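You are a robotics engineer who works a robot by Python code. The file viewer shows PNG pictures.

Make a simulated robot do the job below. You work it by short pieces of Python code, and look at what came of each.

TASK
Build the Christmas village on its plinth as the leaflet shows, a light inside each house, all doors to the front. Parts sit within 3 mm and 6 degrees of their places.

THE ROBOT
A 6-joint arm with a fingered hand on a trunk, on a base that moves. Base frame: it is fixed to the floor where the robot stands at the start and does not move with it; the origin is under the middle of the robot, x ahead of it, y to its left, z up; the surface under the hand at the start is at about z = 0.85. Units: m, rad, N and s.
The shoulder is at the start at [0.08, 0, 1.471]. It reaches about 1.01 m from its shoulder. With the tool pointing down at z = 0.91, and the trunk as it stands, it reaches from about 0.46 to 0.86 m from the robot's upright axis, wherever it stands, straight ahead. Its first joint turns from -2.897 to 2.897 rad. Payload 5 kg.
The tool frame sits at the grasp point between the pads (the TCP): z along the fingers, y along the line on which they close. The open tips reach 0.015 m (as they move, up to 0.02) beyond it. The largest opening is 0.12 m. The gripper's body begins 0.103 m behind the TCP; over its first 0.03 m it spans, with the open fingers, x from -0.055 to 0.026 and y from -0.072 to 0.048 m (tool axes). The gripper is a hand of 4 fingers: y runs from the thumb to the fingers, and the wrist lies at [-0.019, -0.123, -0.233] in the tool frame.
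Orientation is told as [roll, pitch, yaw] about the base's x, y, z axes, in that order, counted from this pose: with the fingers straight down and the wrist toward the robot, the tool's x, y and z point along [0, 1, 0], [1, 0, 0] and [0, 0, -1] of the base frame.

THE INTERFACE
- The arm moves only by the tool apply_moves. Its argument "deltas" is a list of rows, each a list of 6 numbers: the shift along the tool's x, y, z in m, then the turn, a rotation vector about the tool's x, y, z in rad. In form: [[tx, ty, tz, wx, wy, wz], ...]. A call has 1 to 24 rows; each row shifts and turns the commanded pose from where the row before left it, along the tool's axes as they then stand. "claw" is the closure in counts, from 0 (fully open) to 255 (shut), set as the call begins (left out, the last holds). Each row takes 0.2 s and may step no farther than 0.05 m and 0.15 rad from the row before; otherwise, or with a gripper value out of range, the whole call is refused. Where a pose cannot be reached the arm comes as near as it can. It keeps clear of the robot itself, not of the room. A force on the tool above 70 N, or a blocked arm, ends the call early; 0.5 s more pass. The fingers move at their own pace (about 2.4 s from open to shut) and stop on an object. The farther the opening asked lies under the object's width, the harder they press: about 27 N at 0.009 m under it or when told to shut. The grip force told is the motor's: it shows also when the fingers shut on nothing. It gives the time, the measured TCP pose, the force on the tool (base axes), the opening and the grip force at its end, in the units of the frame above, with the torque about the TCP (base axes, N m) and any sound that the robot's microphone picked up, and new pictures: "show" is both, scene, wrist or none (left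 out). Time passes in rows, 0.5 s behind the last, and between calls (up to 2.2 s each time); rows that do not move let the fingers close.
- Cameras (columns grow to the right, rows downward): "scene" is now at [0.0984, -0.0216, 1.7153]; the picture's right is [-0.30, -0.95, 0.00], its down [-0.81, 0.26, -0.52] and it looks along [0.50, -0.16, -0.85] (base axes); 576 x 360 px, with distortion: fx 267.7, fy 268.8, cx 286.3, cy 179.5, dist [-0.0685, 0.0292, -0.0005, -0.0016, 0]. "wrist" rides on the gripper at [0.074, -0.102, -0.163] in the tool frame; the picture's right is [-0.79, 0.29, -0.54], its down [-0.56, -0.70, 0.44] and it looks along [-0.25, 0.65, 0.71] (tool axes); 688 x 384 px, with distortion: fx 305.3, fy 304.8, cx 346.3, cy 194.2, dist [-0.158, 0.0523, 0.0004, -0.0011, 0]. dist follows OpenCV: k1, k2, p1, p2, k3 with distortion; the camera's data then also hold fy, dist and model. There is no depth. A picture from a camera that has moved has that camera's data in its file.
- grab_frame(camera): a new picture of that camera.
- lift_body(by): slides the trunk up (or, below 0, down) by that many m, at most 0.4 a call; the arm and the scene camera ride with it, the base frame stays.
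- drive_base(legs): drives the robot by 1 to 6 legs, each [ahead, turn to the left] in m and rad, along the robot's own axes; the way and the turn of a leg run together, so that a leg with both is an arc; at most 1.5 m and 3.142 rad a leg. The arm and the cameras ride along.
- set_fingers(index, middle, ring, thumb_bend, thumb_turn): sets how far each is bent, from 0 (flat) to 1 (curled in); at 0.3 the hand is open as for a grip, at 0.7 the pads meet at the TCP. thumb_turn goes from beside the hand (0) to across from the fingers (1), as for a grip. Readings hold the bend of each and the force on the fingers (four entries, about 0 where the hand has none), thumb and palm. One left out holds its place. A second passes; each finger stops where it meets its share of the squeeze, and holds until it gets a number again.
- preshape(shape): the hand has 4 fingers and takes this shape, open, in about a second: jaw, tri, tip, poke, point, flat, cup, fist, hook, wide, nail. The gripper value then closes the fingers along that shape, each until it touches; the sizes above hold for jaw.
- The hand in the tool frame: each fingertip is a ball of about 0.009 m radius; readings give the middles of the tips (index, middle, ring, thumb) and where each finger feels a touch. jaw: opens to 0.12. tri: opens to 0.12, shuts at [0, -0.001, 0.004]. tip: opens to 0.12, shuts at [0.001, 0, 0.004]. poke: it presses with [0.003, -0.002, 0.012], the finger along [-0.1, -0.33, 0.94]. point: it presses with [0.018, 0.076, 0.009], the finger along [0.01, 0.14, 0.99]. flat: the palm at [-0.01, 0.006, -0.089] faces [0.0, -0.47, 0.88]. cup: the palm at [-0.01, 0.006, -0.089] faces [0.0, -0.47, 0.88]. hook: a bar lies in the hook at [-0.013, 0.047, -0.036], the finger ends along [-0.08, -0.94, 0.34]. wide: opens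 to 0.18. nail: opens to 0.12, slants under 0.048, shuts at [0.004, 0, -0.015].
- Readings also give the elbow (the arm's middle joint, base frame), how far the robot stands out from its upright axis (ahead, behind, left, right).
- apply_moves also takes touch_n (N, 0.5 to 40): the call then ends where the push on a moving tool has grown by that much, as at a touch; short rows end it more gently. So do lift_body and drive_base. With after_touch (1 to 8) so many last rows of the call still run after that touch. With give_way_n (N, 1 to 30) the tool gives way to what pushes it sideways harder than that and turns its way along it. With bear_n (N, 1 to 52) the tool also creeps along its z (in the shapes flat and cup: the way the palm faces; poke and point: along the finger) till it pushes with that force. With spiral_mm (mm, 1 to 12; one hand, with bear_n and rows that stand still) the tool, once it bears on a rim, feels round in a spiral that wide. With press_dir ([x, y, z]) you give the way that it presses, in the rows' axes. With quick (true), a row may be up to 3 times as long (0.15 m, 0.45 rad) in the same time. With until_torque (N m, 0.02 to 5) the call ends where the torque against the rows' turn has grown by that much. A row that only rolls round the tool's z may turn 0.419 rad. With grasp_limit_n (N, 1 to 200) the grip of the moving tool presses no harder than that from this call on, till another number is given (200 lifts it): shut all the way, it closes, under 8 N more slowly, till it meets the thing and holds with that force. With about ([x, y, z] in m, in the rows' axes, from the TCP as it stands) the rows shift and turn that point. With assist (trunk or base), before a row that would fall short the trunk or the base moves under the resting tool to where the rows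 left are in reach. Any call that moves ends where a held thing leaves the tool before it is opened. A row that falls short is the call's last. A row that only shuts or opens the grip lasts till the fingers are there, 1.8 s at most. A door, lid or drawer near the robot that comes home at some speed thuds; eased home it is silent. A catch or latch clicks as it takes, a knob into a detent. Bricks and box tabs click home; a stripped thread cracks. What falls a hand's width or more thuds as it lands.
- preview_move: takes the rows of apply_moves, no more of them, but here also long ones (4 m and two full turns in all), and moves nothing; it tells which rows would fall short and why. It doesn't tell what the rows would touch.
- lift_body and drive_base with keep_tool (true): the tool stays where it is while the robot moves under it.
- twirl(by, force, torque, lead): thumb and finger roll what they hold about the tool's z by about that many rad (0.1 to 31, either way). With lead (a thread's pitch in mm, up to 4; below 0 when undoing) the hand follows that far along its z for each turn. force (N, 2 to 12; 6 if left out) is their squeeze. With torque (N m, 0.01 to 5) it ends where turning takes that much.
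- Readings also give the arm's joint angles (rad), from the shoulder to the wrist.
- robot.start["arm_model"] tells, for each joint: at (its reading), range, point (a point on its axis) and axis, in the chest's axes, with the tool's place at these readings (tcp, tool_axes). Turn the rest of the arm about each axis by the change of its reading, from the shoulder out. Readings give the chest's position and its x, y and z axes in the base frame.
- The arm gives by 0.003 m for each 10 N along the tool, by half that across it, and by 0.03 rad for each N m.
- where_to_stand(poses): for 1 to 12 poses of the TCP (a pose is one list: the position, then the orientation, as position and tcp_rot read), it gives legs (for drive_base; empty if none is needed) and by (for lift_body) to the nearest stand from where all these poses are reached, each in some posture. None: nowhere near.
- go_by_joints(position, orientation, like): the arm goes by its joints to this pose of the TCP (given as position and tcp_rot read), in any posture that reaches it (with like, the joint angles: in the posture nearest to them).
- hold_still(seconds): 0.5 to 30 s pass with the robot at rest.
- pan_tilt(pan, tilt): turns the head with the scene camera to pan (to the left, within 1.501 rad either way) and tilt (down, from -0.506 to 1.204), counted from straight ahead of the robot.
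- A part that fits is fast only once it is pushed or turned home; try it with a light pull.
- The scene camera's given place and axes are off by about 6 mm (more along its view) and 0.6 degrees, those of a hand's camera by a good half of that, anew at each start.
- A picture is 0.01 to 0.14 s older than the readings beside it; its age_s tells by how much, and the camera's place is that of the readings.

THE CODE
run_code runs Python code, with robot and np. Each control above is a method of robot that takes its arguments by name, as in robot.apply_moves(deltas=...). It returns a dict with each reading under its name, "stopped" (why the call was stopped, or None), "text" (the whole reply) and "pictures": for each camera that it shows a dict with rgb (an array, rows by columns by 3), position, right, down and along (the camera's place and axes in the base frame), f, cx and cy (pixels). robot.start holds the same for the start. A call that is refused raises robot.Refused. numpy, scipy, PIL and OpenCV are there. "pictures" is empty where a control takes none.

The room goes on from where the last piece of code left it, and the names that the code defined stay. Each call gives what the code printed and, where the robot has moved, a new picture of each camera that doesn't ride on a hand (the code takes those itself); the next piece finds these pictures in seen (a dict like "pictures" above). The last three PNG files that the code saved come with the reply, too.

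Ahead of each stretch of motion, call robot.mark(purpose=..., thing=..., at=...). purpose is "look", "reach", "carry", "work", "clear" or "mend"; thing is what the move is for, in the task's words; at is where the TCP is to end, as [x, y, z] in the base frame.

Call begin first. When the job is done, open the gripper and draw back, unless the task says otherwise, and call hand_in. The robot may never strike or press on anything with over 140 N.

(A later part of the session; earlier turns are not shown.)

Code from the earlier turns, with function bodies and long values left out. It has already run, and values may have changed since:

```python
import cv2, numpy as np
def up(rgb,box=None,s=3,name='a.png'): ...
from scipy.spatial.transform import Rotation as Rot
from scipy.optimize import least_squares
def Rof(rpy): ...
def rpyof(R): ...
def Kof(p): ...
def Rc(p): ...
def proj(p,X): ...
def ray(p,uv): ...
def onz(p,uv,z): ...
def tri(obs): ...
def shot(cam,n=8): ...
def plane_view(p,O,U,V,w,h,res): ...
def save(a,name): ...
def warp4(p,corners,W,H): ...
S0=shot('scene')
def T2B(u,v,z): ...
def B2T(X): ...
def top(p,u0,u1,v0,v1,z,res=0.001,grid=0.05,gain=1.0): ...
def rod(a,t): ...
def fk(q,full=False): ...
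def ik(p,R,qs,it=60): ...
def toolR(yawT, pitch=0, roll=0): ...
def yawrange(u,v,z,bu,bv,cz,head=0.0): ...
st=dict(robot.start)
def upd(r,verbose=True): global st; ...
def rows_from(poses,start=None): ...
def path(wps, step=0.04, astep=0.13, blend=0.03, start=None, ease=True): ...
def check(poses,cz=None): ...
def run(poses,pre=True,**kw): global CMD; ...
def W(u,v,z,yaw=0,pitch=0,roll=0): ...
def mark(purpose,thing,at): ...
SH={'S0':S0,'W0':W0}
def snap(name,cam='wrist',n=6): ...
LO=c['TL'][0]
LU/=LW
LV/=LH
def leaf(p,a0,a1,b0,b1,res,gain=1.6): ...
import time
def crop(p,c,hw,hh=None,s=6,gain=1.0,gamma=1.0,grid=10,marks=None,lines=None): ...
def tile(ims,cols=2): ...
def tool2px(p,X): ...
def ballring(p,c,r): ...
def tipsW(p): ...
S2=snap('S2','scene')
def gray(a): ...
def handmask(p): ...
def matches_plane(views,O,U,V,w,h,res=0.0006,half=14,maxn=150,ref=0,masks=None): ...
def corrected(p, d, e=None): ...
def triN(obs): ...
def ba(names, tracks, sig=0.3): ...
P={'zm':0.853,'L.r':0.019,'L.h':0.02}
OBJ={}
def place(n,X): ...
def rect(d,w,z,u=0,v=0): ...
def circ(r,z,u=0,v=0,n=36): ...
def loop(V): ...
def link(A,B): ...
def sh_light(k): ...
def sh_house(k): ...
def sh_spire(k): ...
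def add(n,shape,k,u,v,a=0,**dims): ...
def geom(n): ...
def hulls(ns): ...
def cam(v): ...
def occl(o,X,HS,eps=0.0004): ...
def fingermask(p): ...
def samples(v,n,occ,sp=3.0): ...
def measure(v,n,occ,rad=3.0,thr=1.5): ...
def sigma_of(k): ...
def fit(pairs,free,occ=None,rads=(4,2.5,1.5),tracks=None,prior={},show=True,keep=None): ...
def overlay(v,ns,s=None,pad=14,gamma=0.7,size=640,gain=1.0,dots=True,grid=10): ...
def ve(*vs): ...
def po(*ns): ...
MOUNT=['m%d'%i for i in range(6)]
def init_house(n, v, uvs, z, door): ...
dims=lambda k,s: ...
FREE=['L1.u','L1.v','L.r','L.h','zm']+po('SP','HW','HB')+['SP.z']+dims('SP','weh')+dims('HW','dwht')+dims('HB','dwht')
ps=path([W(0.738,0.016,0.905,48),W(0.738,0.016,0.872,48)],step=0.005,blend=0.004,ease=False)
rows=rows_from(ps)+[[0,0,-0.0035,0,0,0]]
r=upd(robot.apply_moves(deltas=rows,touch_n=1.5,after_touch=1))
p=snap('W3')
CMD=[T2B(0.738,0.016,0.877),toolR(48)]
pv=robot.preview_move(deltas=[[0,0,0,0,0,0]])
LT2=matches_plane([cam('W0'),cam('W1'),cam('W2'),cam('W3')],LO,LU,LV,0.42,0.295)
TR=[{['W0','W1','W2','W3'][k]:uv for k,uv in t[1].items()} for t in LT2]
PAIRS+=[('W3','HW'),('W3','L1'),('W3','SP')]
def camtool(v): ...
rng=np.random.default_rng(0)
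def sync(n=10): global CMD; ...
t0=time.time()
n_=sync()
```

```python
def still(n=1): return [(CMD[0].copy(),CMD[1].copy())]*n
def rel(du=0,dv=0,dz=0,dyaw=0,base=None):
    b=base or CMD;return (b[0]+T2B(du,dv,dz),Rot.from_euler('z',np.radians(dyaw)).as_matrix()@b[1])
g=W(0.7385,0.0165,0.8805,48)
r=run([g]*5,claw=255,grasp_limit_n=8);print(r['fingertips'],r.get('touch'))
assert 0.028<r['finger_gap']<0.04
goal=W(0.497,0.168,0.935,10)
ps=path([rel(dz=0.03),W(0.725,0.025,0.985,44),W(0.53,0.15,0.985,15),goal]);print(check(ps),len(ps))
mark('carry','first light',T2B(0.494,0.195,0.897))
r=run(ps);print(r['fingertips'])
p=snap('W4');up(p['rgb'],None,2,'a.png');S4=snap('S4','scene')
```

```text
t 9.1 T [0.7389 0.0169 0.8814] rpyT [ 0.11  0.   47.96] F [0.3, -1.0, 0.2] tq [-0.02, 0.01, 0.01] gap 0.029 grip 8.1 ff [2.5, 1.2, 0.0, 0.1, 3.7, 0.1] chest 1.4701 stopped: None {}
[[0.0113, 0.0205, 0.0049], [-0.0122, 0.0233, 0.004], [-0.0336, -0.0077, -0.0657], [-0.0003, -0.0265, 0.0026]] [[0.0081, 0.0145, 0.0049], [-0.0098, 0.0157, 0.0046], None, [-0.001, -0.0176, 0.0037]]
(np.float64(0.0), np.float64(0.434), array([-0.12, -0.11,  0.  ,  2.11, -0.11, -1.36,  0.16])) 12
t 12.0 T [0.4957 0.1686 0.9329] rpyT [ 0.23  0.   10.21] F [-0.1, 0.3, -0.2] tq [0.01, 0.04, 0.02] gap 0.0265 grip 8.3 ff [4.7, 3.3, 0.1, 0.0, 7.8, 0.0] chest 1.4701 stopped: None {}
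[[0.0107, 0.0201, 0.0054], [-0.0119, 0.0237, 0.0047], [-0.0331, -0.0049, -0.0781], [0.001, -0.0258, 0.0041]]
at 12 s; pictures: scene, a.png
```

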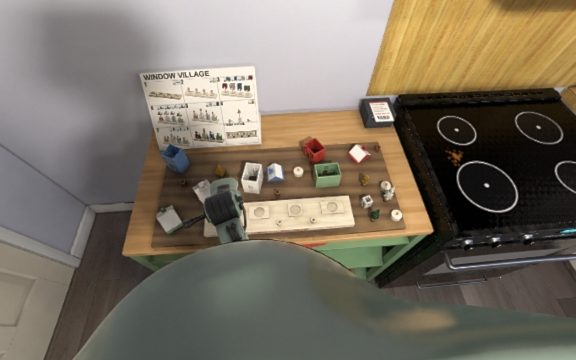

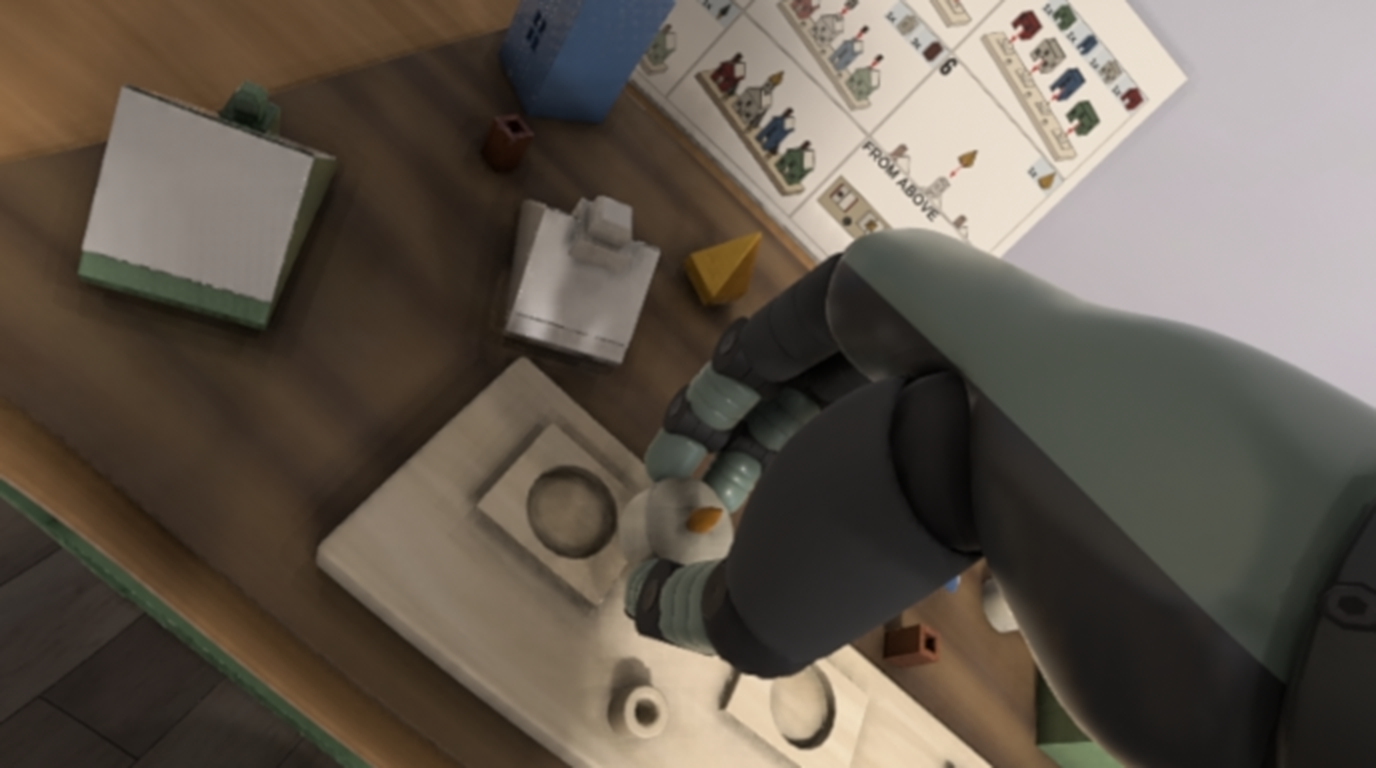

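```python
W4=SH['W4']
save(tile([crop(W4,(300,262),70,60,s=6,gamma=0.8),crop(W4,(370,345),70,38,s=6,gamma=1.0),crop(W4,(200,250),70,60,s=6,gamma=0.7),crop(W4,(295,140),60,55,s=6,gamma=0.7)]),'a.png')
for z in (0.878,0.882,0.886):
    print(z,'pad',np.round(B2T(onz(cam('W4'),[(277,212),(239,253),(298,302)],z)),4).tolist(),'plinth',np.round(B2T(onz(cam('W4'),[(261,179),(159,273)],z)),4).tolist(),'sock',np.round(B2T(onz(cam('W4'),[(323,356)],z+0.01)),4))
```

```text
0.878 pad [[0.5258, 0.221, 0.878], [0.4768, 0.2217, 0.878], [0.4771, 0.1636, 0.878]] plinth [[0.5399, 0.2503, 0.878], [0.4303, 0.2516, 0.878]] sock [[0.4526 0.129  0.888 ]]
0.882 pad [[0.5232, 0.2211, 0.882], [0.4751, 0.2217, 0.882], [0.4754, 0.1647, 0.882]] plinth [[0.537, 0.2498, 0.882], [0.4295, 0.2511, 0.882]] sock [[0.4513 0.1308 0.892 ]]
0.886 pad [[0.5206, 0.2211, 0.886], [0.4734, 0.2217, 0.886], [0.4737, 0.1658, 0.886]] plinth [[0.5342, 0.2493, 0.886], [0.4286, 0.2506, 0.886]] sock [[0.45   0.1326 0.896 ]]
at 12 s; pictures: a.png
```

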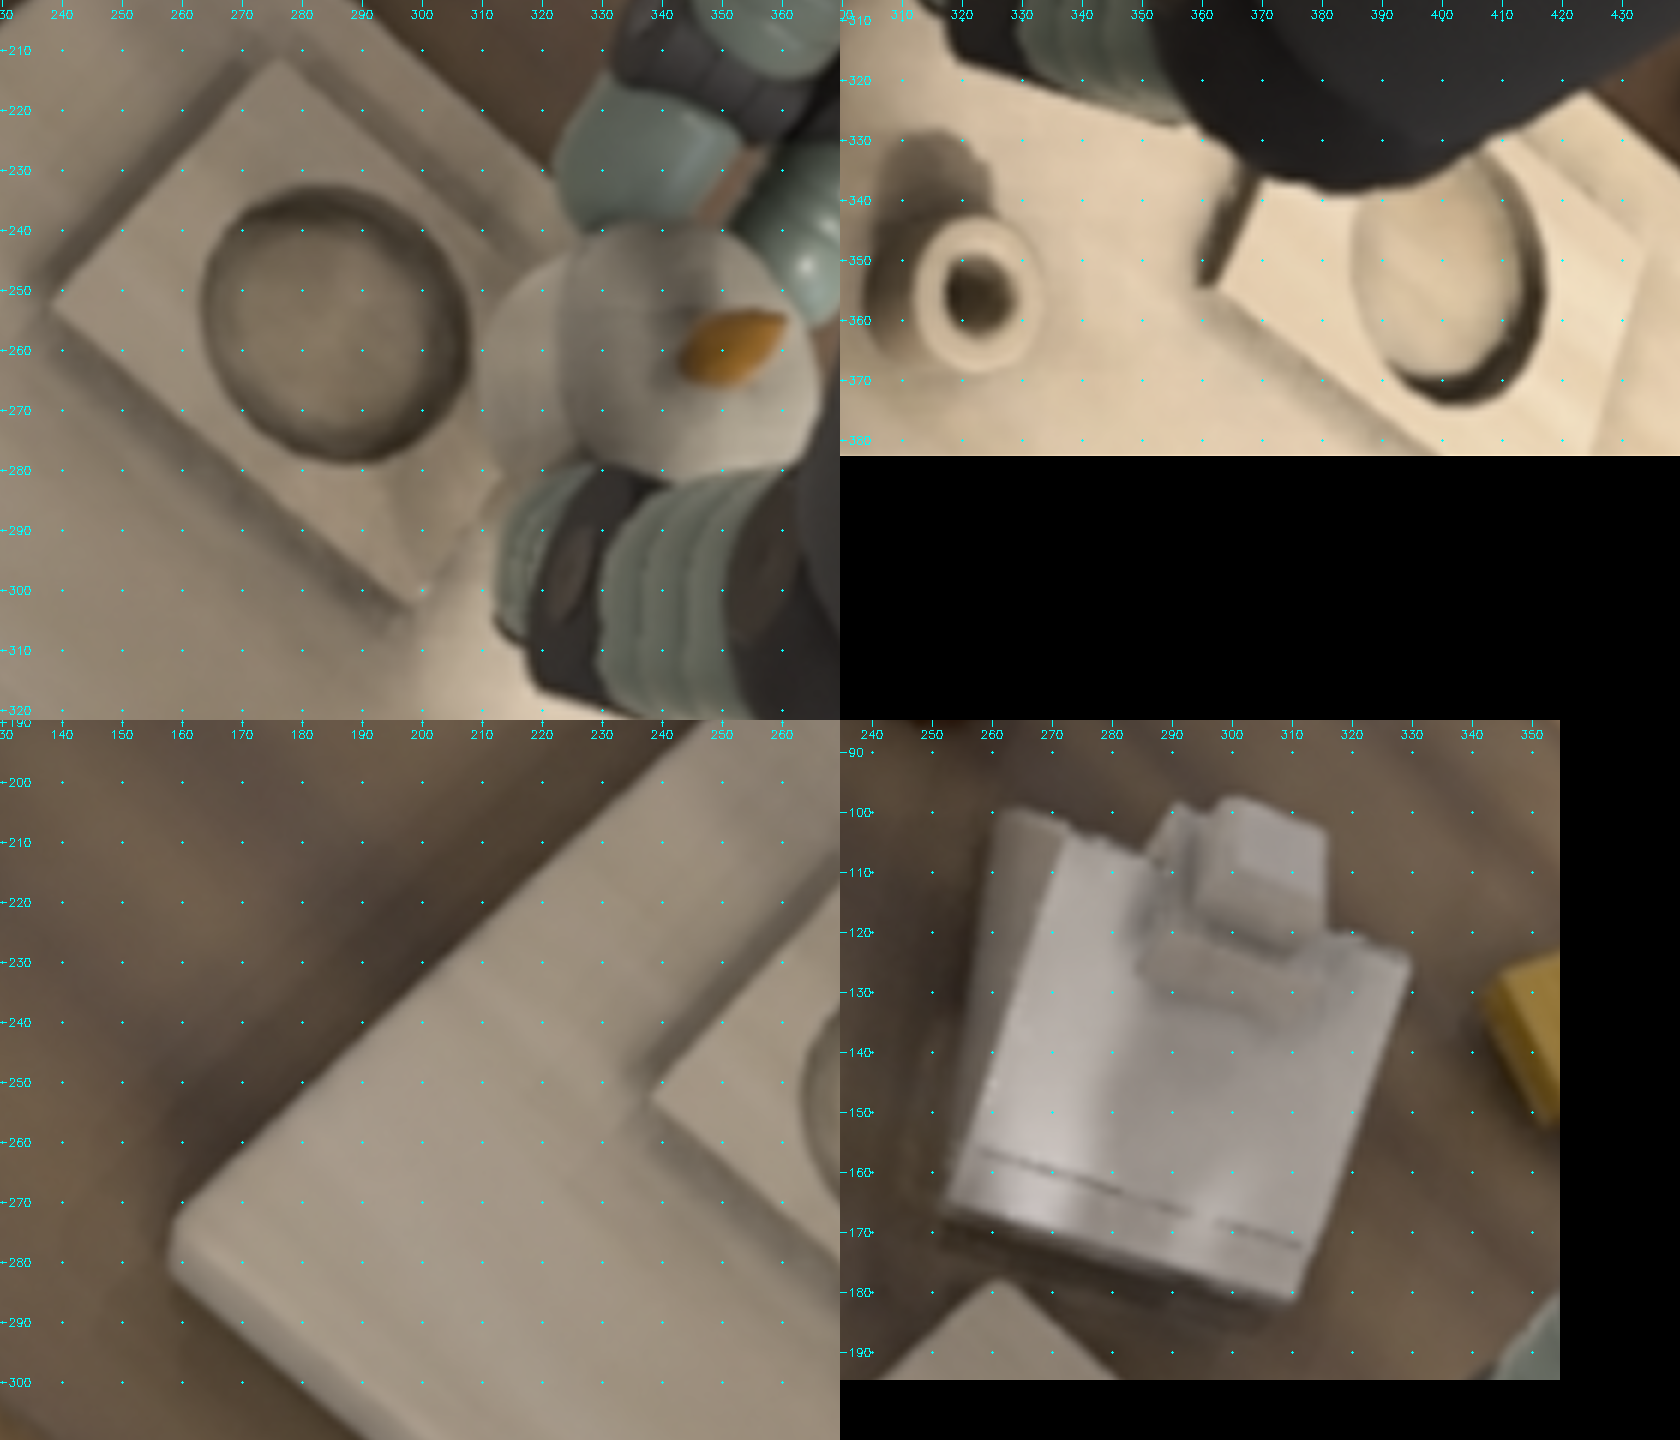

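```python
def sh_plinth(k):
    A,B=rect(P['PL.d'],P['PL.w'],0),rect(P['PL.d'],P['PL.w'],P['PL.h']);return loop(A)+loop(B)+link(A,B),[np.r_[A,B]]
def sh_pad(k):
    h=P['PL.h']+P['PL.ph'];u=P['PL.pu'];v=P['PL.v'+k]
    A,B=rect(P['PL.pd'],P['PL.w'+k],P['PL.h'],u,v),rect(P['PL.pd'],P['PL.w'+k],h,u,v)
    return loop(B)+loop(circ(P['PL.wr'],h,u,v,48)),[np.r_[A,B]]
def sh_sock(k):
    h=P['PL.h']+P['PL.sh'];u=P['PL.su'];v=P['PL.v'+k]
    return loop(circ(P['PL.so'],h,u,v,24))+loop(circ(P['PL.si'],h,u,v,16)),[np.r_[circ(P['PL.so'],h,u,v,24),circ(P['PL.so'],P['PL.h'],u,v,24)]]
_place=place
def place(n,X): return _place('PL' if n in PLP else n,X)
PLP=['pR','pW','pB','pG','t1','t2','t3']
add('PL','plinth','PL',0.4835,0.0,0,d=0.108,w=0.5,h=0.017,ph=0.004,pu=0.0155,pd=0.0475,vR=0.193,vW=0.066,vB=-0.057,vG=-0.185,wR=0.056,wW=0.067,wB=0.0475,wG=0.077,wr=0.019,sh=0.012,su=-0.032,so=0.009,si=0.005,v1=0.130,v2=0.0,v3=-0.115)
for n in PLP: OBJ[n]=('pad' if n[0]=='p' else 'sock',n[1])
SH['W1']['cmd']=W(0.7347,0.15,1.0,12);SH['W2']['cmd']=W(0.7352,0.015,0.925,48);SH['W4']['cmd']=(CMD[0].copy(),CMD[1].copy())
_snap=snap
def snap(name,cam='wrist',n=6):
    p=_snap(name,cam,n);p['cmd']=(CMD[0].copy(),CMD[1].copy());return p
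W4['masks']=[[(308,245),(330,235),(370,240),(370,290),(308,290)]]
SH['S0']['masks']=[[(105,60),(185,60),(250,200),(256,240),(330,240),(330,360),(180,360),(195,230),(150,130),(105,125)]]
SH['S1']['masks']=[[(190,90),(255,90),(268,200),(290,240),(330,240),(330,360),(180,360),(228,232),(228,180),(190,135)]]
SH['S2']['masks']=[[(248,110),(322,92),(318,190),(326,240),(330,360),(180,360),(200,240),(266,236),(266,200),(279,190),(279,160),(248,150)]]
SH['S4']['masks']=[[(155,225),(200,185),(220,172),(244,178),(252,238),(330,242),(330,360),(155,360)]]
SV=['S0','S1','S2','S4']
# register W4 on the leaflet and the known parts
LT2=matches_plane([cam(v) for v in ('W0','W1','W2','W3','W4')],LO,LU,LV,0.42,0.295)
TR=[{['W0','W1','W2','W3','W4'][k]:uv for k,uv in t[1].items()} for t in LT2];print(len(TR),sum('W4' in t for t in TR))
PAIRS+=[('W4','SP'),('W4','HB')]
fit(PAIRS,FREE+MOUNT+ve('W0','W1','W2','W3','W4'),rads=(4,2.5,1.5),tracks=TR,prior={'zm':(0.862,0.001)},occ=['HW','HB','SP'])
SM=['s%d'%i for i in range(6)]
SP_=[('S0','HW'),('S2','HW'),('S4','HW'),('S1','HB'),('S2','HB'),('S4','HB'),('S0','L1'),('S1','L1'),('S1','SP'),('S2','SP')]
fit(SP_,SM+ve(*SV),rads=(3,2,1.2),occ=['HW','HB'])
save(tile([overlay('W4',['pR']),overlay('W4',['pW','t1']),overlay('S2',['HW','HB','pR']),overlay('S4',['pW','pG','t3'])]),'a.png')
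```

```text
241 172
L1.u=740.12(1.23) L1.v=15.74(1.21) L.r=17.94(0.13) L.h=16.87(0.44) zm=862.17(0.95) SP.u=681.00(1.14) SP.v=208.80(1.10) SP.a=-28.30(0.51) HW.u=623.12(1.26) HW.v=85.26(1.30) HW.a=-102.10(0.17) HB.u=723.64(1.18) HB.v=371.93(1.04) HB.a=-118.21(0.24) SP.z=868.72(1.05) SP.w=30.23(0.25) SP.e=9.04(0.38) SP.h=48.91(0.78) HW.d=56.21(0.19) HW.w=75.88(0.25) HW.h=77.35(0.34) HW.t=4.17(0.04) HB.d=55.74(0.26) HB.w=55.82(0.19) HB.h=94.99(0.42) HB.t=4.09(0.11) m0=1.45(1.22) m1=-0.12(1.21) m2=3.53(1.45) m3=2.42(1.70) m4=2.94(1.70) m5=-3.17(2.14)
W2/L1:n44,0.09 W1/L1:n26,0.20 W0/L1:n31,0.20 W2/SP:n76,0.16 W1/SP:n84,0.34 W0/SP:n33,0.20 W2/HW:n393,0.09 W0/HB:n128,0.15 W1/HB:n242,0.12 W2/HB:n20,0.27 W3/HW:n478,0.10 W3/L1:n40,0.18 W3/SP:n78,0.16 W4/SP:n44,0.22 W4/HB:n67,0.17
s0=-0.58(3.91) s1=1.39(4.50) s2=5.10(2.86) s3=6.29(4.51) s4=-0.87(4.08) s5=2.87(2.61)
S0/HW:n35,0.25 S2/HW:n38,0.21 S4/HW:n35,0.23 S1/HB:n31,0.23 S2/HB:n31,0.17 S4/HB:n31,0.19 S0/L1:n56,0.12 S1/L1:n56,0.12 S1/SP:n7,0.24 S2/SP:n15,0.49
at 12 s; pictures: a.png
```

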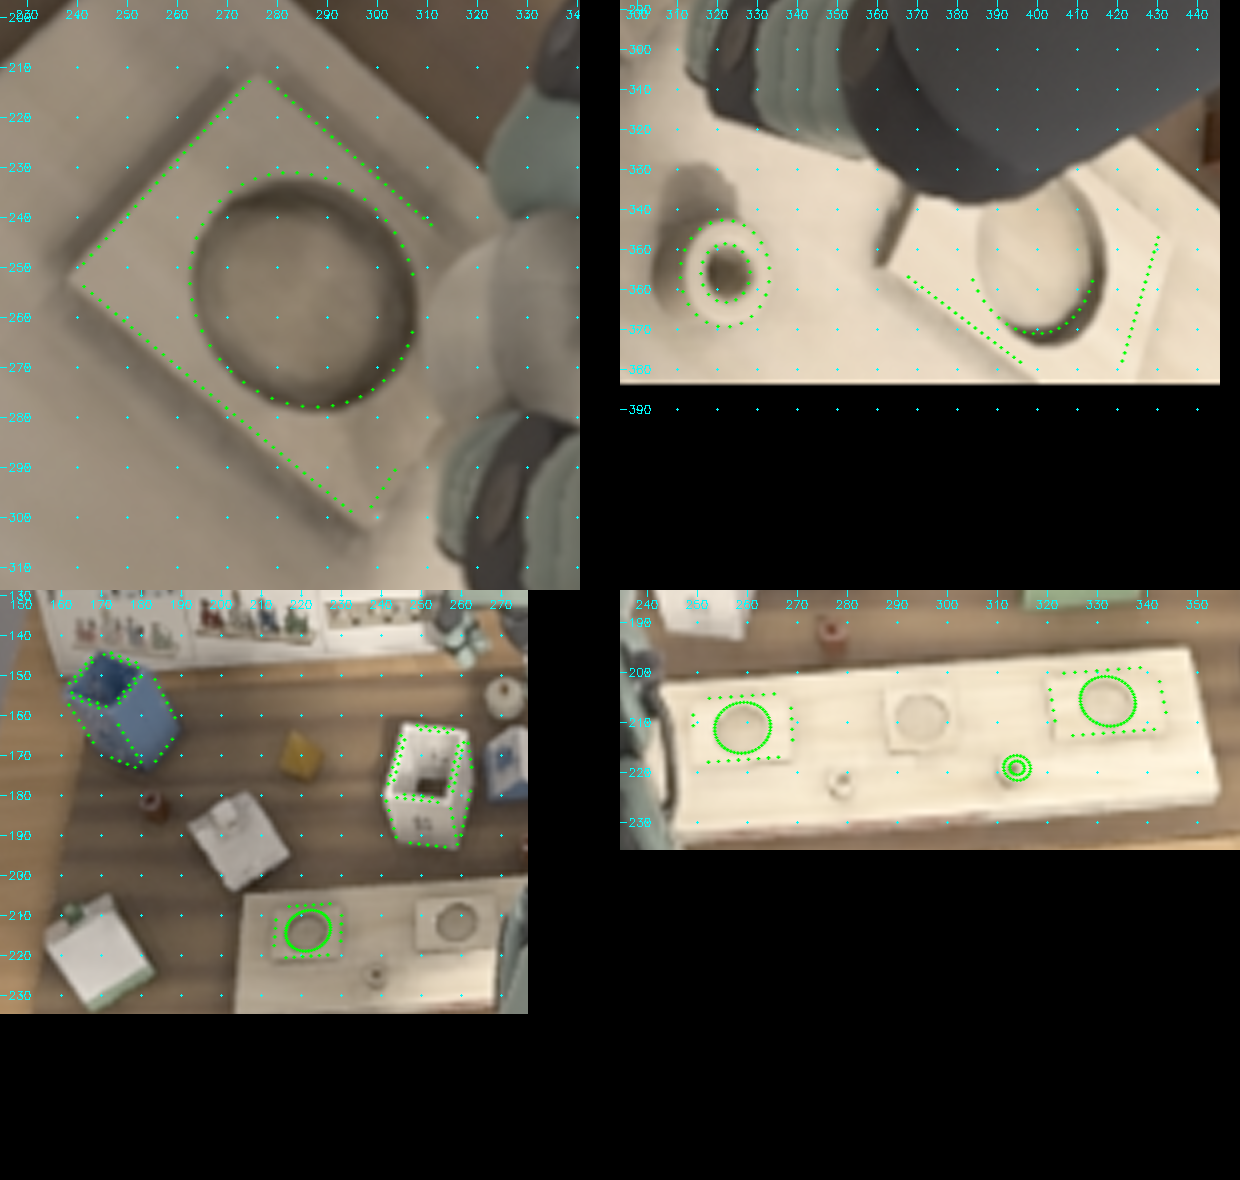

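```python
def fingermask(p):
    m=np.zeros(p['rgb'].shape[:2],np.uint8)
    if m.shape[1]>600:
        tp=np.array(p['st']['fingertips']);k=np.clip((-tp[3][1]-0.026)/0.044,-0.4,1)
        yb=341+min(k,0.3)*50
        cv2.fillPoly(m,[np.array([(688,200),(600,155),(520,138),(460,108),(425,114),(372,143),(360,165),(385,215),(362,260),(355,292),(356,yb-10),(372,yb-2),(390,yb),(420,yb-13),(490,290),(540,384),(688,384)]).astype(int)],1)
        for i,base in ((0,(375,165)),(1,(400,190)),(3,(365,int(yb-35)))):
            if tp[i][2]<-0.03: continue
            q=tool2px(p,tp[i]+[0,0,0.003]);rr=15 if i<3 else 20
            cv2.line(m,tuple(int(x) for x in q),base,1,2*rr+2)
            if i==3: cv2.line(m,tuple(int(x) for x in tool2px(p,tp[i]+[0,-0.008,-0.010])),base,1,50)
            if i==0: cv2.line(m,tuple(int(x) for x in tool2px(p,tp[i]+[0,0.006,-0.025])),base,1,36)
    for poly in p.get('masks',[]): cv2.fillPoly(m,[np.array(poly).astype(int)],1)
    return m>0
P['PL.vW']=0.064;P['PL.vG']=-0.187;P['PL.vB']=-0.059;P['PL.u']-=0.001
PP=[('W4',n) for n in ('PL','pR','pW','t1')]+[(v,'PL') for v in SV]+[('S1','pR'),('S2','pR'),('S2','pW'),('S0','pW'),('S4','pW'),('S0','pB'),('S4','pB'),('S1','pB'),('S0','pG'),('S4','pG'),('S1','pG')]
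PF=po('PL')+['PL.'+x for x in 'd w h ph pu pd vR vW vB vG wR wW wB wG wr su so si v1'.split()]
fit(PP,PF+SM,rads=(3,2,1.3),occ=['PL'],prior={k:(P[k],0.002 if int(k[1])<3 else 0.002) for k in SM})
save(tile([overlay('W4',['pR']),overlay('W4',['pW','t1']),overlay('W4',['PL'])]),'a.png')
```

```text
PL.u=483.33(0.28) PL.v=0.36(0.67) PL.a=-0.13(0.05) PL.d=110.39(0.37) PL.w=499.58(1.37) PL.h=19.11(0.56) PL.ph=7.86(1.11) PL.pu=11.45(0.57) PL.pd=46.72(0.32) PL.vR=192.72(0.60) PL.vW=66.02(0.58) PL.vB=-56.09(0.64) PL.vG=-182.64(0.84) PL.wR=56.94(0.54) PL.wW=66.79(0.66) PL.wB=35.96(1.95) PL.wG=74.37(2.07) PL.wr=18.43(0.12) PL.su=-32.49(0.20) PL.so=8.54(0.18) PL.si=4.53(0.20) PL.v1=130.10(0.70) s0=-0.35(1.46) s1=1.01(1.36) s2=5.29(1.70) s3=6.69(1.47) s4=-0.76(1.47) s5=3.81(1.10)
W4/PL:n191,0.06 W4/pR:n102,0.08 W4/pW:n69,0.08 W4/t1:n40,0.12 S0/PL:n102,0.10 S1/PL:n103,0.11 S2/PL:n99,0.13 S4/PL:n106,0.13 S1/pR:n56,0.11 S2/pR:n58,0.10 S2/pW:n58,0.10 S0/pW:n58,0.07 S4/pW:n59,0.07 S0/pB:n58,0.10 S4/pB:n58,0.10 S1/pB:n58,0.10 S0/pG:n62,0.14 S4/pG:n62,0.10 S1/pG:n62,0.12
at 12 s; pictures: a.png
```

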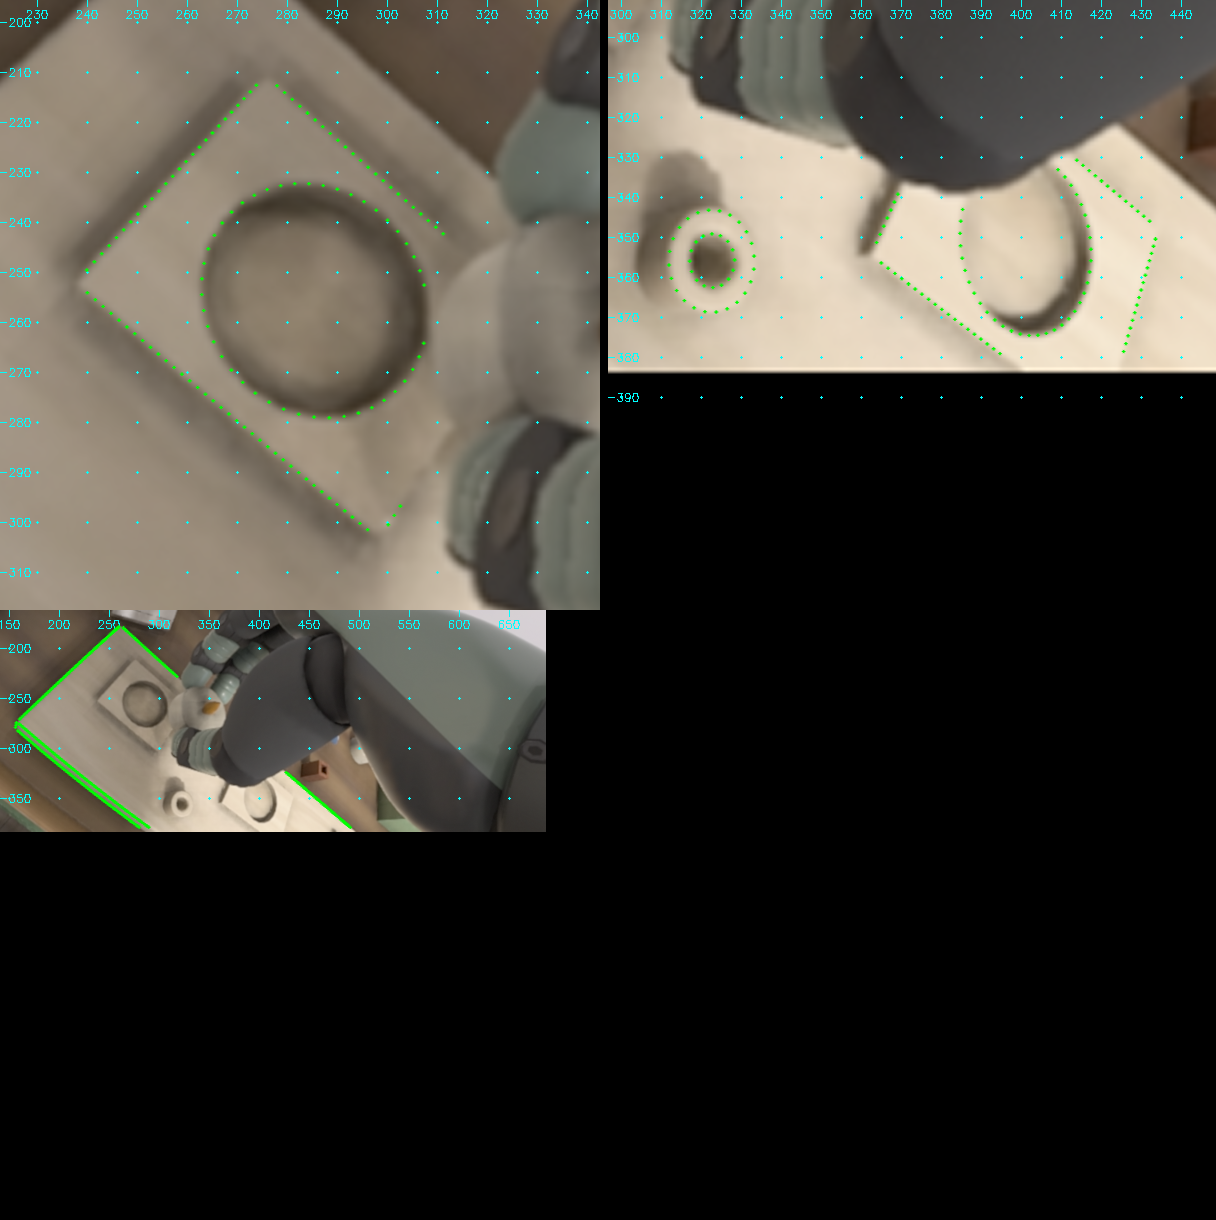

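```python
def add_held(n,src,v,off,a=0):
    # off: origin of the part in the tool frame
    p=SH[v];X=B2T(p['cmd'][0]+p['cmd'][1]@np.array(off));OBJ[n]=OBJ[src]
    P[n+'.u'],P[n+'.v'],P[n+'.z']=X;P[n+'.a']=a;P[n+'.tx']=0.;P[n+'.ty']=0.
def in_tool(n,v,X=(0,0,0)):
    c=SH[v]['cmd'];return c[1].T@(place(n,np.array(X,float))-c[0])
P['PL.wB']=0.047;P['PL.wG']=0.077
W4['masks']=[]
_fm=fingermask
def fingermask(p):
    if 'ownmask' in p:
        m=np.zeros(p['rgb'].shape[:2],np.uint8)
        for poly in p['ownmask']: cv2.fillPoly(m,[np.array(poly).astype(int)],1)
        return m>0
    return _fm(p)
W4['ownmask']=[[(688,200),(600,155),(520,138),(460,108),(425,114),(372,143),(352,165),(330,205),(320,228),(324,240),(334,236),(350,235),(366,248),(367,274),(356,280),(345,280),(328,277),(316,283),(309,298),(312,315),(320,321),(356,332),(372,340),(390,342),(420,328),(490,290),(540,384),(688,384)]]
add_held('h1','L1','W4',(0.001,0,0.0185))
fit([('W4','h1')],['h1.u','h1.v','h1.z','h1.tx','h1.ty'],rads=(4,2.5,1.5),occ=[])
print(in_tool('h1','W4'))
for v in ('W1','W2','W4'):
    c=SH[v]['cmd'];k=cam(v);print(v,np.round(c[1].T@(k['position']-c[0]),4),np.round(c[1].T@(SH[v]['position']-c[0]),4),np.round(Rot.from_matrix(Rc(k)@c[1]).as_rotvec(),4))
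print('light in W3 (tool)',CMD[1].T@np.zeros(3), toolR(48).T@(place('L1',np.zeros(3))-T2B(0.7377,0.0158,0.877)))
save(overlay('W4',['h1'],size=800),'a.png')
```

```text
h1.u=495.29(2.34) h1.v=165.45(0.85) h1.z=916.06(2.84) h1.tx=2.41(1.56) h1.ty=0.76(2.20)
W4/h1:n35,0.32
[-0.00221269 -0.00212882  0.01893844]
W1 [ 0.0717 -0.0988 -0.1623] [ 0.0736 -0.1025 -0.1636] [ 0.6104 -0.8327 -2.4501]
W2 [ 0.0725 -0.0998 -0.1637] [ 0.0745 -0.1027 -0.1663] [ 0.6092 -0.8465 -2.4496]
W4 [ 0.0721 -0.1017 -0.1616] [ 0.0736 -0.1039 -0.163 ] [ 0.6076 -0.8429 -2.4485]
light in W3 (tool) [0. 0. 0.] [-0.00183618  0.00157423  0.01483011]
at 12 s; pictures: a.png
```

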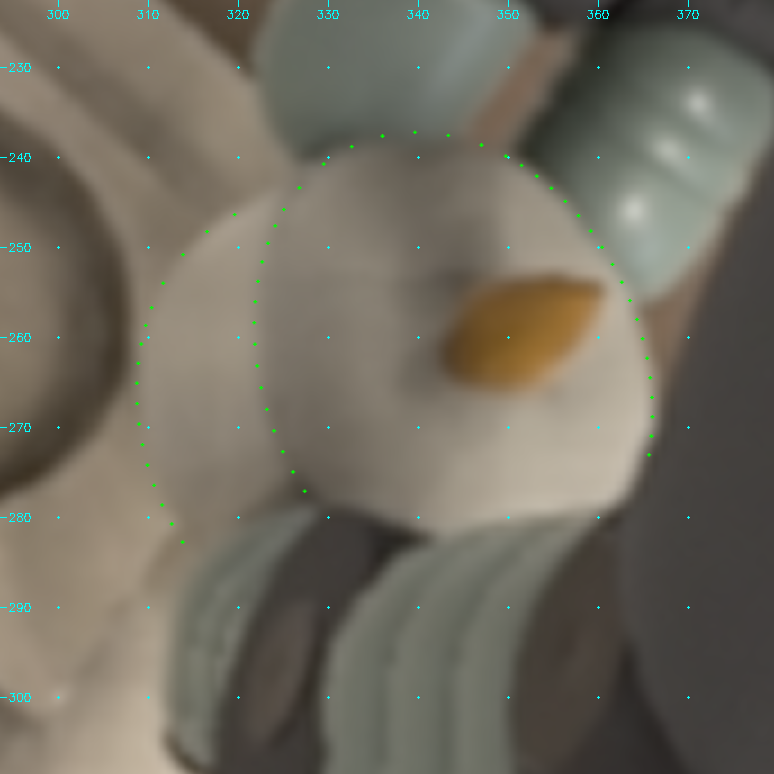

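```python
def site(k): return place('PL',np.array([P['PL.pu'],P['PL.v'+k],P['PL.h']+P['PL.ph']]))
fit([('W4','h1')],['h1.u','h1.v','h1.z','h1.tx','h1.ty'],rads=(1.5,),occ=[],prior={'h1.z':(0.935-0.0185-0.0005,0.001),'h1.tx':(0,1.5),'h1.ty':(0,1.5)})
d=site('R')-place('h1',np.zeros(3));print(B2T(d))
goal=(CMD[0]+d+[0,0,0.006],CMD[1])
r=run(path([goal],step=0.015));print(r['fingertips'])
W5=snap('W5');W5['ownmask']=W4['ownmask'];save(crop(W5,(320,265),75,60,s=8,gamma=0.7),'a.png');up(W5['rgb'],None,2,'b.png')
```

```text
h1.u=495.50(0.81) h1.v=165.21(0.39) h1.z=915.86(0.92) h1.tx=0.97(1.11) h1.ty=0.37(1.17)
W4/h1:n35,0.38
[-0.00028432  0.02784927 -0.02672169]
t 13.2 T [0.4976 0.1952 0.913 ] rpyT [ 0.11  0.   10.21] F [0.0, 1.1, -0.2] tq [0.01, 0.0, -0.01] gap 0.0265 grip 7.8 ff [4.6, 3.3, 0.0, 0.0, 7.9, 0.0] chest 1.4701 stopped: None {}
[[0.0107, 0.0201, 0.0054], [-0.0119, 0.0237, 0.0047], [-0.0331, -0.0049, -0.0781], [0.001, -0.0258, 0.0041]]
at 13 s; pictures: scene, a.png, b.png
```

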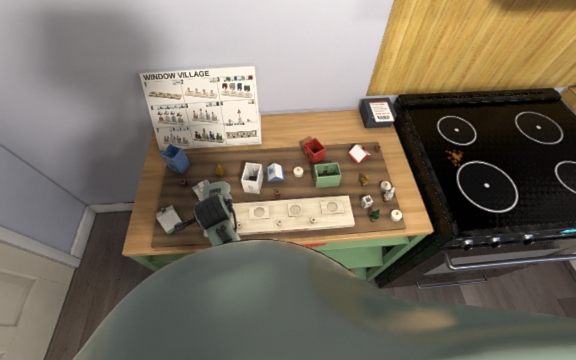

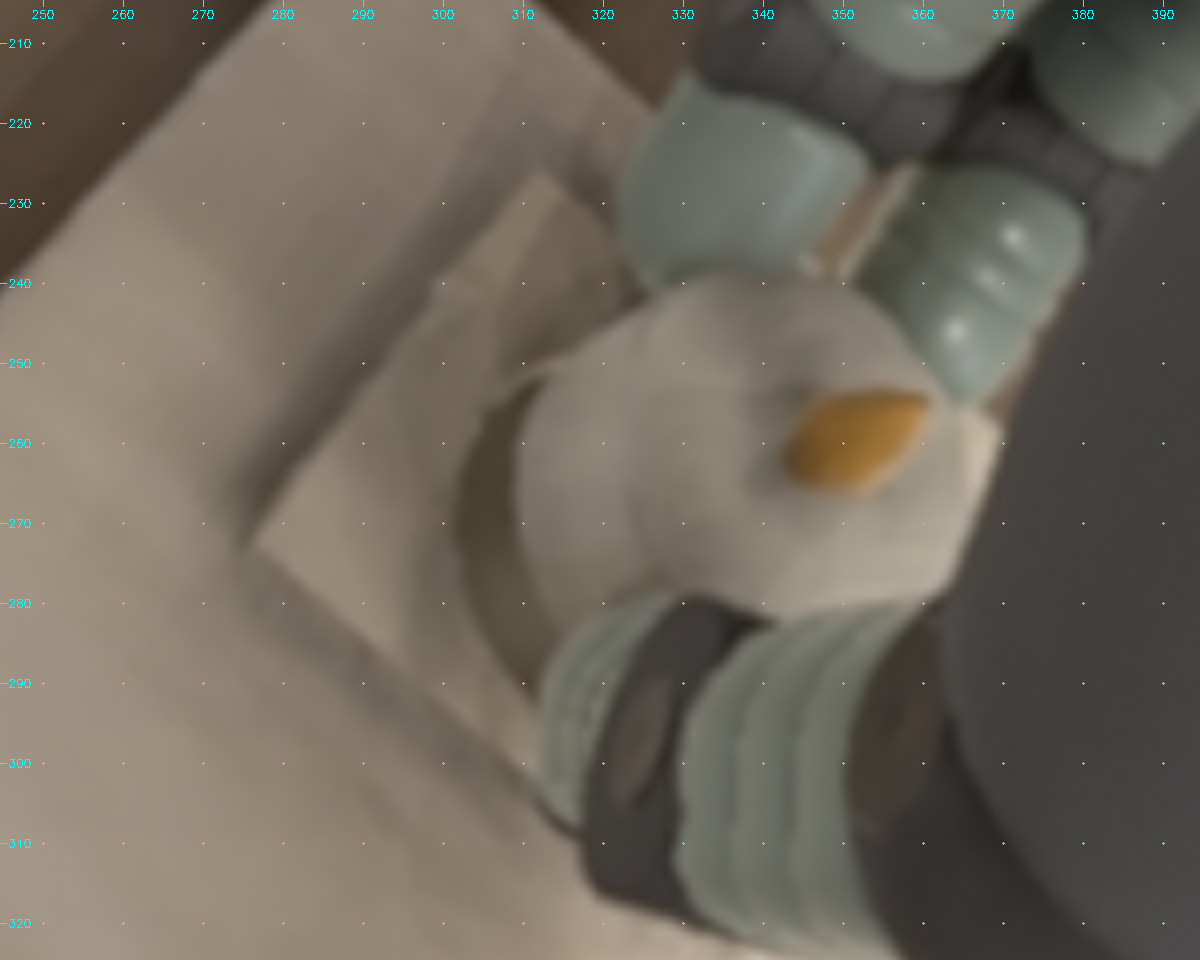

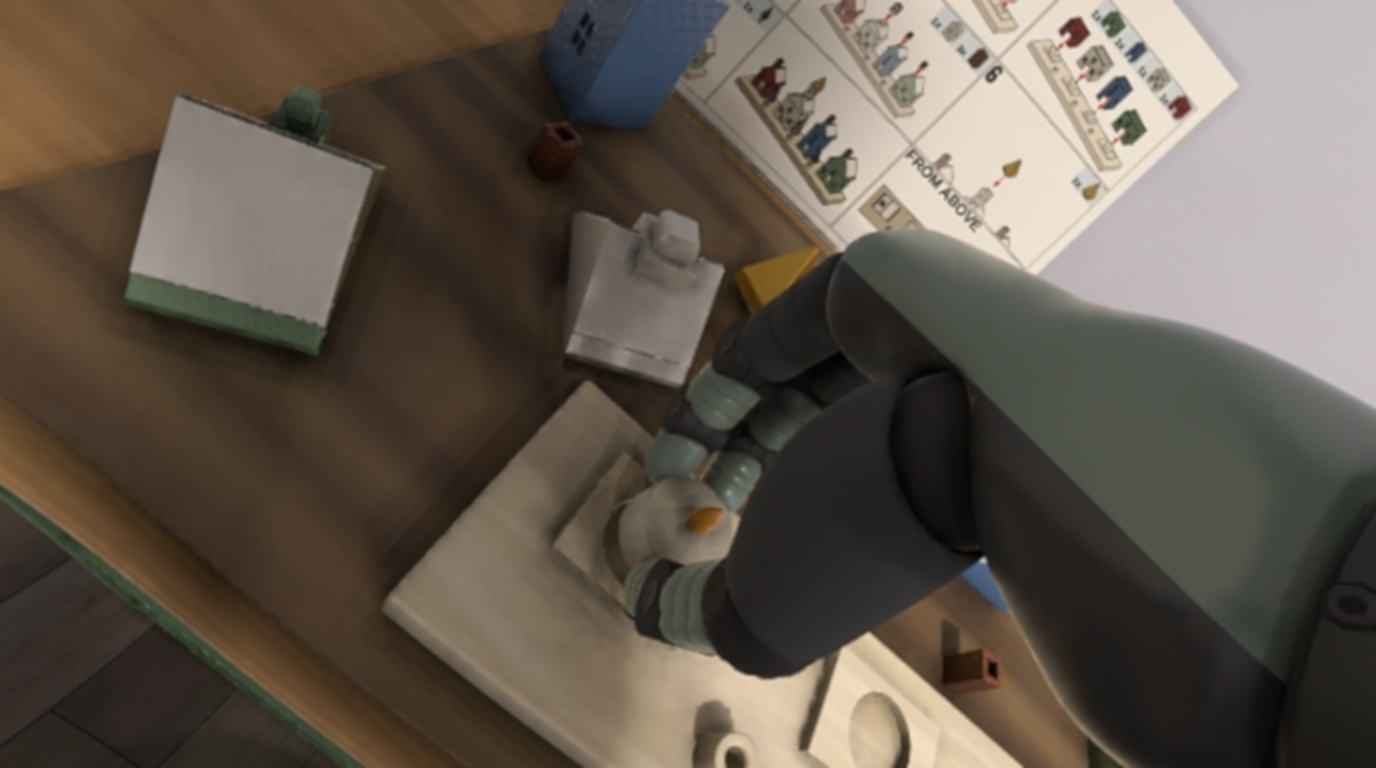

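```python
def relink(vs):
    global TR
    L=matches_plane([cam(v) for v in vs],LO,LU,LV,0.42,0.295);TR=[{vs[k]:uv for k,uv in t[1].items()} for t in L];print('tracks',len(TR),{v:sum(v in t for t in TR) for v in vs})
WV=['W0','W1','W2','W3','W4','W5'];relink(WV)
HM=[(307,250),(328,238),(352,236),(370,250),(370,290),(312,290)]
for p in (W4,W5): p['ownmask']=[W4['ownmask'][0],HM]
PW=[(v,n) for v in ('W4','W5') for n in ('PL','pR','pW','t1')];PAIRS+=[('W5','HB')]
fit(PW[4:]+[('W5','HB')],ve('W5'),rads=(4,2),occ=['PL'],show=2)
PF=po('PL')+['PL.'+x for x in 'd h ph pu pd vR vW wR wW wr su so si v1 sh'.split()]
P['PL.w']=0.5
fit(PAIRS+PW,FREE+PF+MOUNT+ve(*WV),rads=(2,1.3),tracks=TR,prior={'zm':(0.862,0.0007)},occ=['HW','HB','SP','PL'],show=2)
for p in (W4,W5): p['ownmask']=[W4['ownmask'][0]]
def carry_held(n,va,vb):
    a,b=cam(va),cam(vb);Rr=Rc(b).T@Rc(a);X=b['position']+Rr@(place(n,np.zeros(3))-a['position'])
    M=np.array([B2T(Rr@(place(n,e)-place(n,np.zeros(3)))) for e in np.eye(3)]).T
    ang=np.arctan2(M[1,0]-M[0,1],M[0,0]+M[1,1]);tv=Rot.from_matrix(Rot.from_euler('z',-ang).as_matrix()@M).as_rotvec()
    P[n+'.u'],P[n+'.v'],P[n+'.z']=B2T(X);P[n+'.a']=np.degrees(ang);P[n+'.tx'],P[n+'.ty']=np.degrees(tv[:2])
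carry_held('h1','W4','W5')
H5=lambda n:[n+'.'+x for x in ('u','v','z','tx','ty')]
fit([('W5','h1')],H5('h1'),rads=(2.5,1.5),occ=[],prior={'h1.z':(B2T(CMD[0])[2]-0.019,0.001),'h1.tx':(0,1.5),'h1.ty':(0,1.5)})
print(B2T(site('R')),B2T(site('R')-place('h1',np.zeros(3)))*1000)
for v in ('W1','W2','W4','W5'):
    c=SH[v]['cmd'];k=cam(v);print(v,np.round(c[1].T@(k['position']-c[0]),4),np.round(c[1].T@(SH[v]['position']-c[0]),4),np.round(Rot.from_matrix(Rc(k)@c[1]).as_rotvec(),4))
save(overlay('W5',['h1','pR'],size=900),'a.png')
```

```text
tracks 252 {'W0': 91, 'W1': 164, 'W2': 139, 'W3': 78, 'W4': 168, 'W5': 104}
W5.e0=0.18(0.29) W5.e1=-0.19(0.23) W5.e2=0.37(0.17) W5.e3=-0.76(0.95) W5.e4=1.50(1.08) W5.e5=1.91(0.67)
W5/PL:n221,0.08 W5/pR:n46,0.20 W5/pW:n69,0.06 W5/t1:n20,0.52 W5/HB:n70,0.20
L1.u=739.84(1.20) L1.v=15.78(1.16) L.r=17.92(0.13) L.h=17.00(0.43) zm=862.08(0.68) SP.u=680.83(1.07) SP.v=208.99(1.03) SP.a=-28.36(0.51) HW.u=622.85(1.20) HW.v=85.39(1.22) HW.a=-102.13(0.16) HB.u=723.58(1.06) HB.v=372.17(0.94) HB.a=-118.22(0.22) SP.z=868.64(0.82) SP.w=30.24(0.25) SP.e=9.03(0.38) SP.h=48.96(0.77) HW.d=56.23(0.18) HW.w=75.93(0.23) HW.h=77.45(0.31) HW.t=4.18(0.04) HB.d=55.72(0.25) HB.w=55.82(0.18) HB.h=95.03(0.38) HB.t=4.08(0.11) PL.u=483.09(1.46) PL.v=0.34(1.26) PL.a=-0.14(0.14) PL.d=110.59(0.43) PL.h=19.06(0.47) PL.ph=8.00(1.39) PL.pu=11.35(0.78) PL.pd=46.81(0.40) PL.vR=192.91(0.35) PL.vW=66.04(1.30) PL.wR=57.04(0.51) PL.wW=66.82(0.61) PL.wr=18.40(0.15) PL.su=-33.77(0.70) PL.so=8.33(0.16) PL.si=4.44(0.17) PL.v1=131.77(1.10) PL.sh=15.59(1.99) m0=1.22(1.15) m1=-0.29(1.12) m2=3.30(1.30) m3=1.90(1.57) m4=3.51(1.56) m5=-2.70(1.92) W0.e0=0.12(0.48) W0.e1=0.53(0.50) W0.e2=0.27(0.46) W0.e3=0.45(1.06) W0.e4=0.78(1.03) W0.e5=-1.12(0.84) W1.e0=0.34(0.45) W1.e1=-0.80(0.45) W1.e2=0.33(0.36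) W1.e3=-0.33(1.03) W1.e4=-1.38(0.92) W1.e5=0.41(0.72) W2.e0=-0.48(0.40) W2.e1=0.29(0.40) W2.e2=0.70(0.37) W2.e3=-0.03(0.86) W2.e4=0.43(0.87) W2.e5=-0.79(0.78) W3.e0=0.28(0.40) W3.e1=-0.13(0.40) W3.e2=-0.42(0.38) W3.e3=-0.88(0.89) W3.e4=-0.95(0.84) W3.e5=-0.23(0.81) W4.e0=-0.38(0.41) W4.e1=0.17(0.40) W4.e2=-0.85(0.38) W4.e3=1.46(0.85) W4.e4=0.05(0.83) W4.e5=-0.40(0.72) W5.e0=0.18(0.40) W5.e1=-0.07(0.40) W5.e2=0.13(0.38) W5.e3=-0.49(0.88) W5.e4=1.40(0.84) W5.e5=1.88(0.73)
W2/L1:n43,0.09 W1/L1:n31,0.22 W0/L1:n31,0.18 W2/SP:n76,0.16 W1/SP:n84,0.34 W0/SP:n33,0.19 W2/HW:n393,0.10 W0/HB:n128,0.16 W1/HB:n242,0.12 W2/HB:n20,0.26 W3/HW:n479,0.10 W3/L1:n40,0.18 W3/SP:n78,0.14 W4/SP:n44,0.22 W4/HB:n67,0.18 W5/HB:n71,0.16 W4/PL:n192,0.06 W4/pR:n106,0.10 W4/pW:n68,0.07 W4/t1:n40,0.10 W5/PL:n220,0.08 W5/pR:n46,0.17 W5/pW:n69,0.05 W5/t1:n19,0.13
h1.u=497.41(0.74) h1.v=192.31(0.39) h1.z=895.04(0.90) h1.tx=0.36(1.24) h1.ty=0.19(1.26)
W5/h1:n33,0.31
[0.49491705 0.19322476 0.88914771] [-2.49252088  0.91249825 -5.88782565]
W1 [ 0.0721 -0.0989 -0.1623] [ 0.0736 -0.1025 -0.1636] [ 0.6114 -0.8323 -2.4505]
W2 [ 0.0729 -0.0999 -0.1638] [ 0.0745 -0.1027 -0.1663] [ 0.6096 -0.8461 -2.45  ]
W4 [ 0.0724 -0.102  -0.1618] [ 0.0736 -0.1039 -0.163 ] [ 0.6078 -0.8425 -2.4486]
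W5 [ 0.0716 -0.1    -0.162 ] [ 0.0734 -0.1029 -0.1635] [ 0.6101 -0.8422 -2.4478]
at 13 s; pictures: a.png
```

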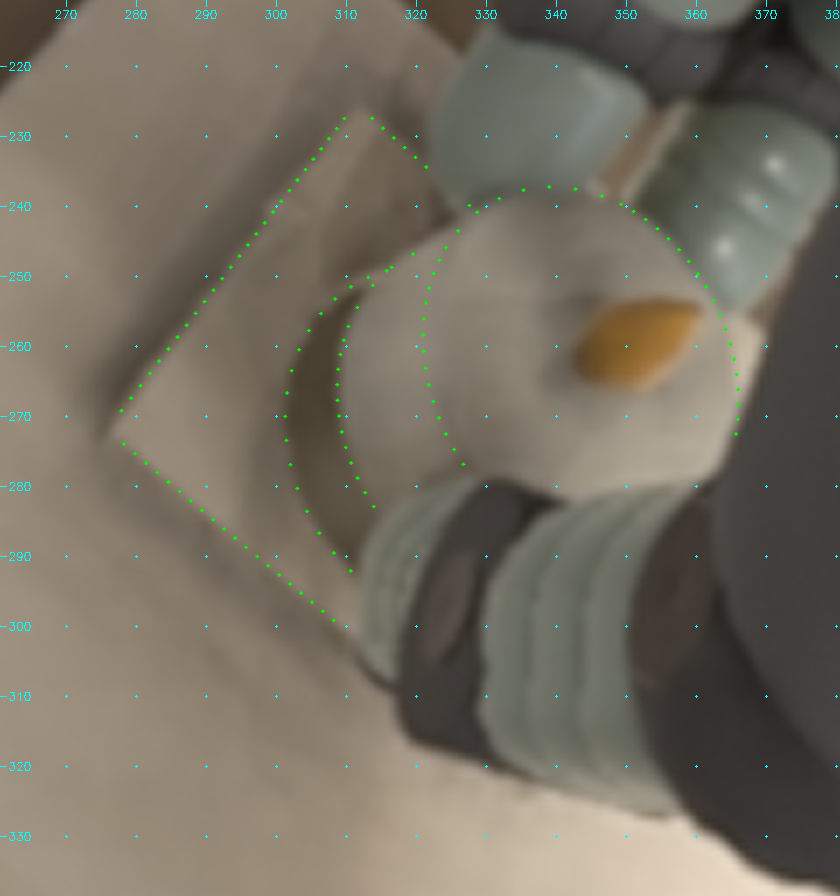

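```python
def guarded(poses,touch=2.0,**kw):
    global CMD
    r=upd(robot.apply_moves(deltas=rows_from(poses),touch_n=touch,**kw))
    CMD=[poses[-1][0].copy(),poses[-1][1].copy()]
    if r['stopped']:
        CMD[0]=sync()[0]
    print(r['fingertips'],r.get('touch'));return r
a=rel(-0.0022,0.0008,-0.002)
ps=[a]+[rel(dz=-0.002*k,base=a) for k in range(1,7)]
r=guarded(ps,2.5)
W6=snap('W6');W6['ownmask']=W4['ownmask'];save(crop(W6,(320,265),75,60,s=8,gamma=0.7),'a.png')
```

```text
t 15.1 T [0.4948 0.1974 0.9044] rpyT [ 0.23  0.   10.21] F [-0.7, 0.4, 1.4] tq [0.02, 0.01, 0.03] gap 0.0259 grip 8.0 ff [6.0, 4.0, 0.0, 0.1, 7.9, 0.0] chest 1.4701 stopped: stopped in row 7: the force on the tool changed by as much as was asked; the commanded pose now lies on the row's line, as far along as the tool got {}
sync [0.4945 0.1966 0.9052] vs old [-0.01 -0.08  4.92] [-0.    0.03 -0.03] rms 0.98
[[0.0107, 0.0201, 0.0054], [-0.012, 0.0219, 0.0041], [-0.0331, -0.0049, -0.0781], [0.001, -0.0258, 0.0041]] [[0.0089, 0.0158, 0.0067], [-0.0091, 0.0161, 0.0038], None, [-0.0005, -0.0181, 0.0044]]
at 15 s; pictures: scene, a.png
```

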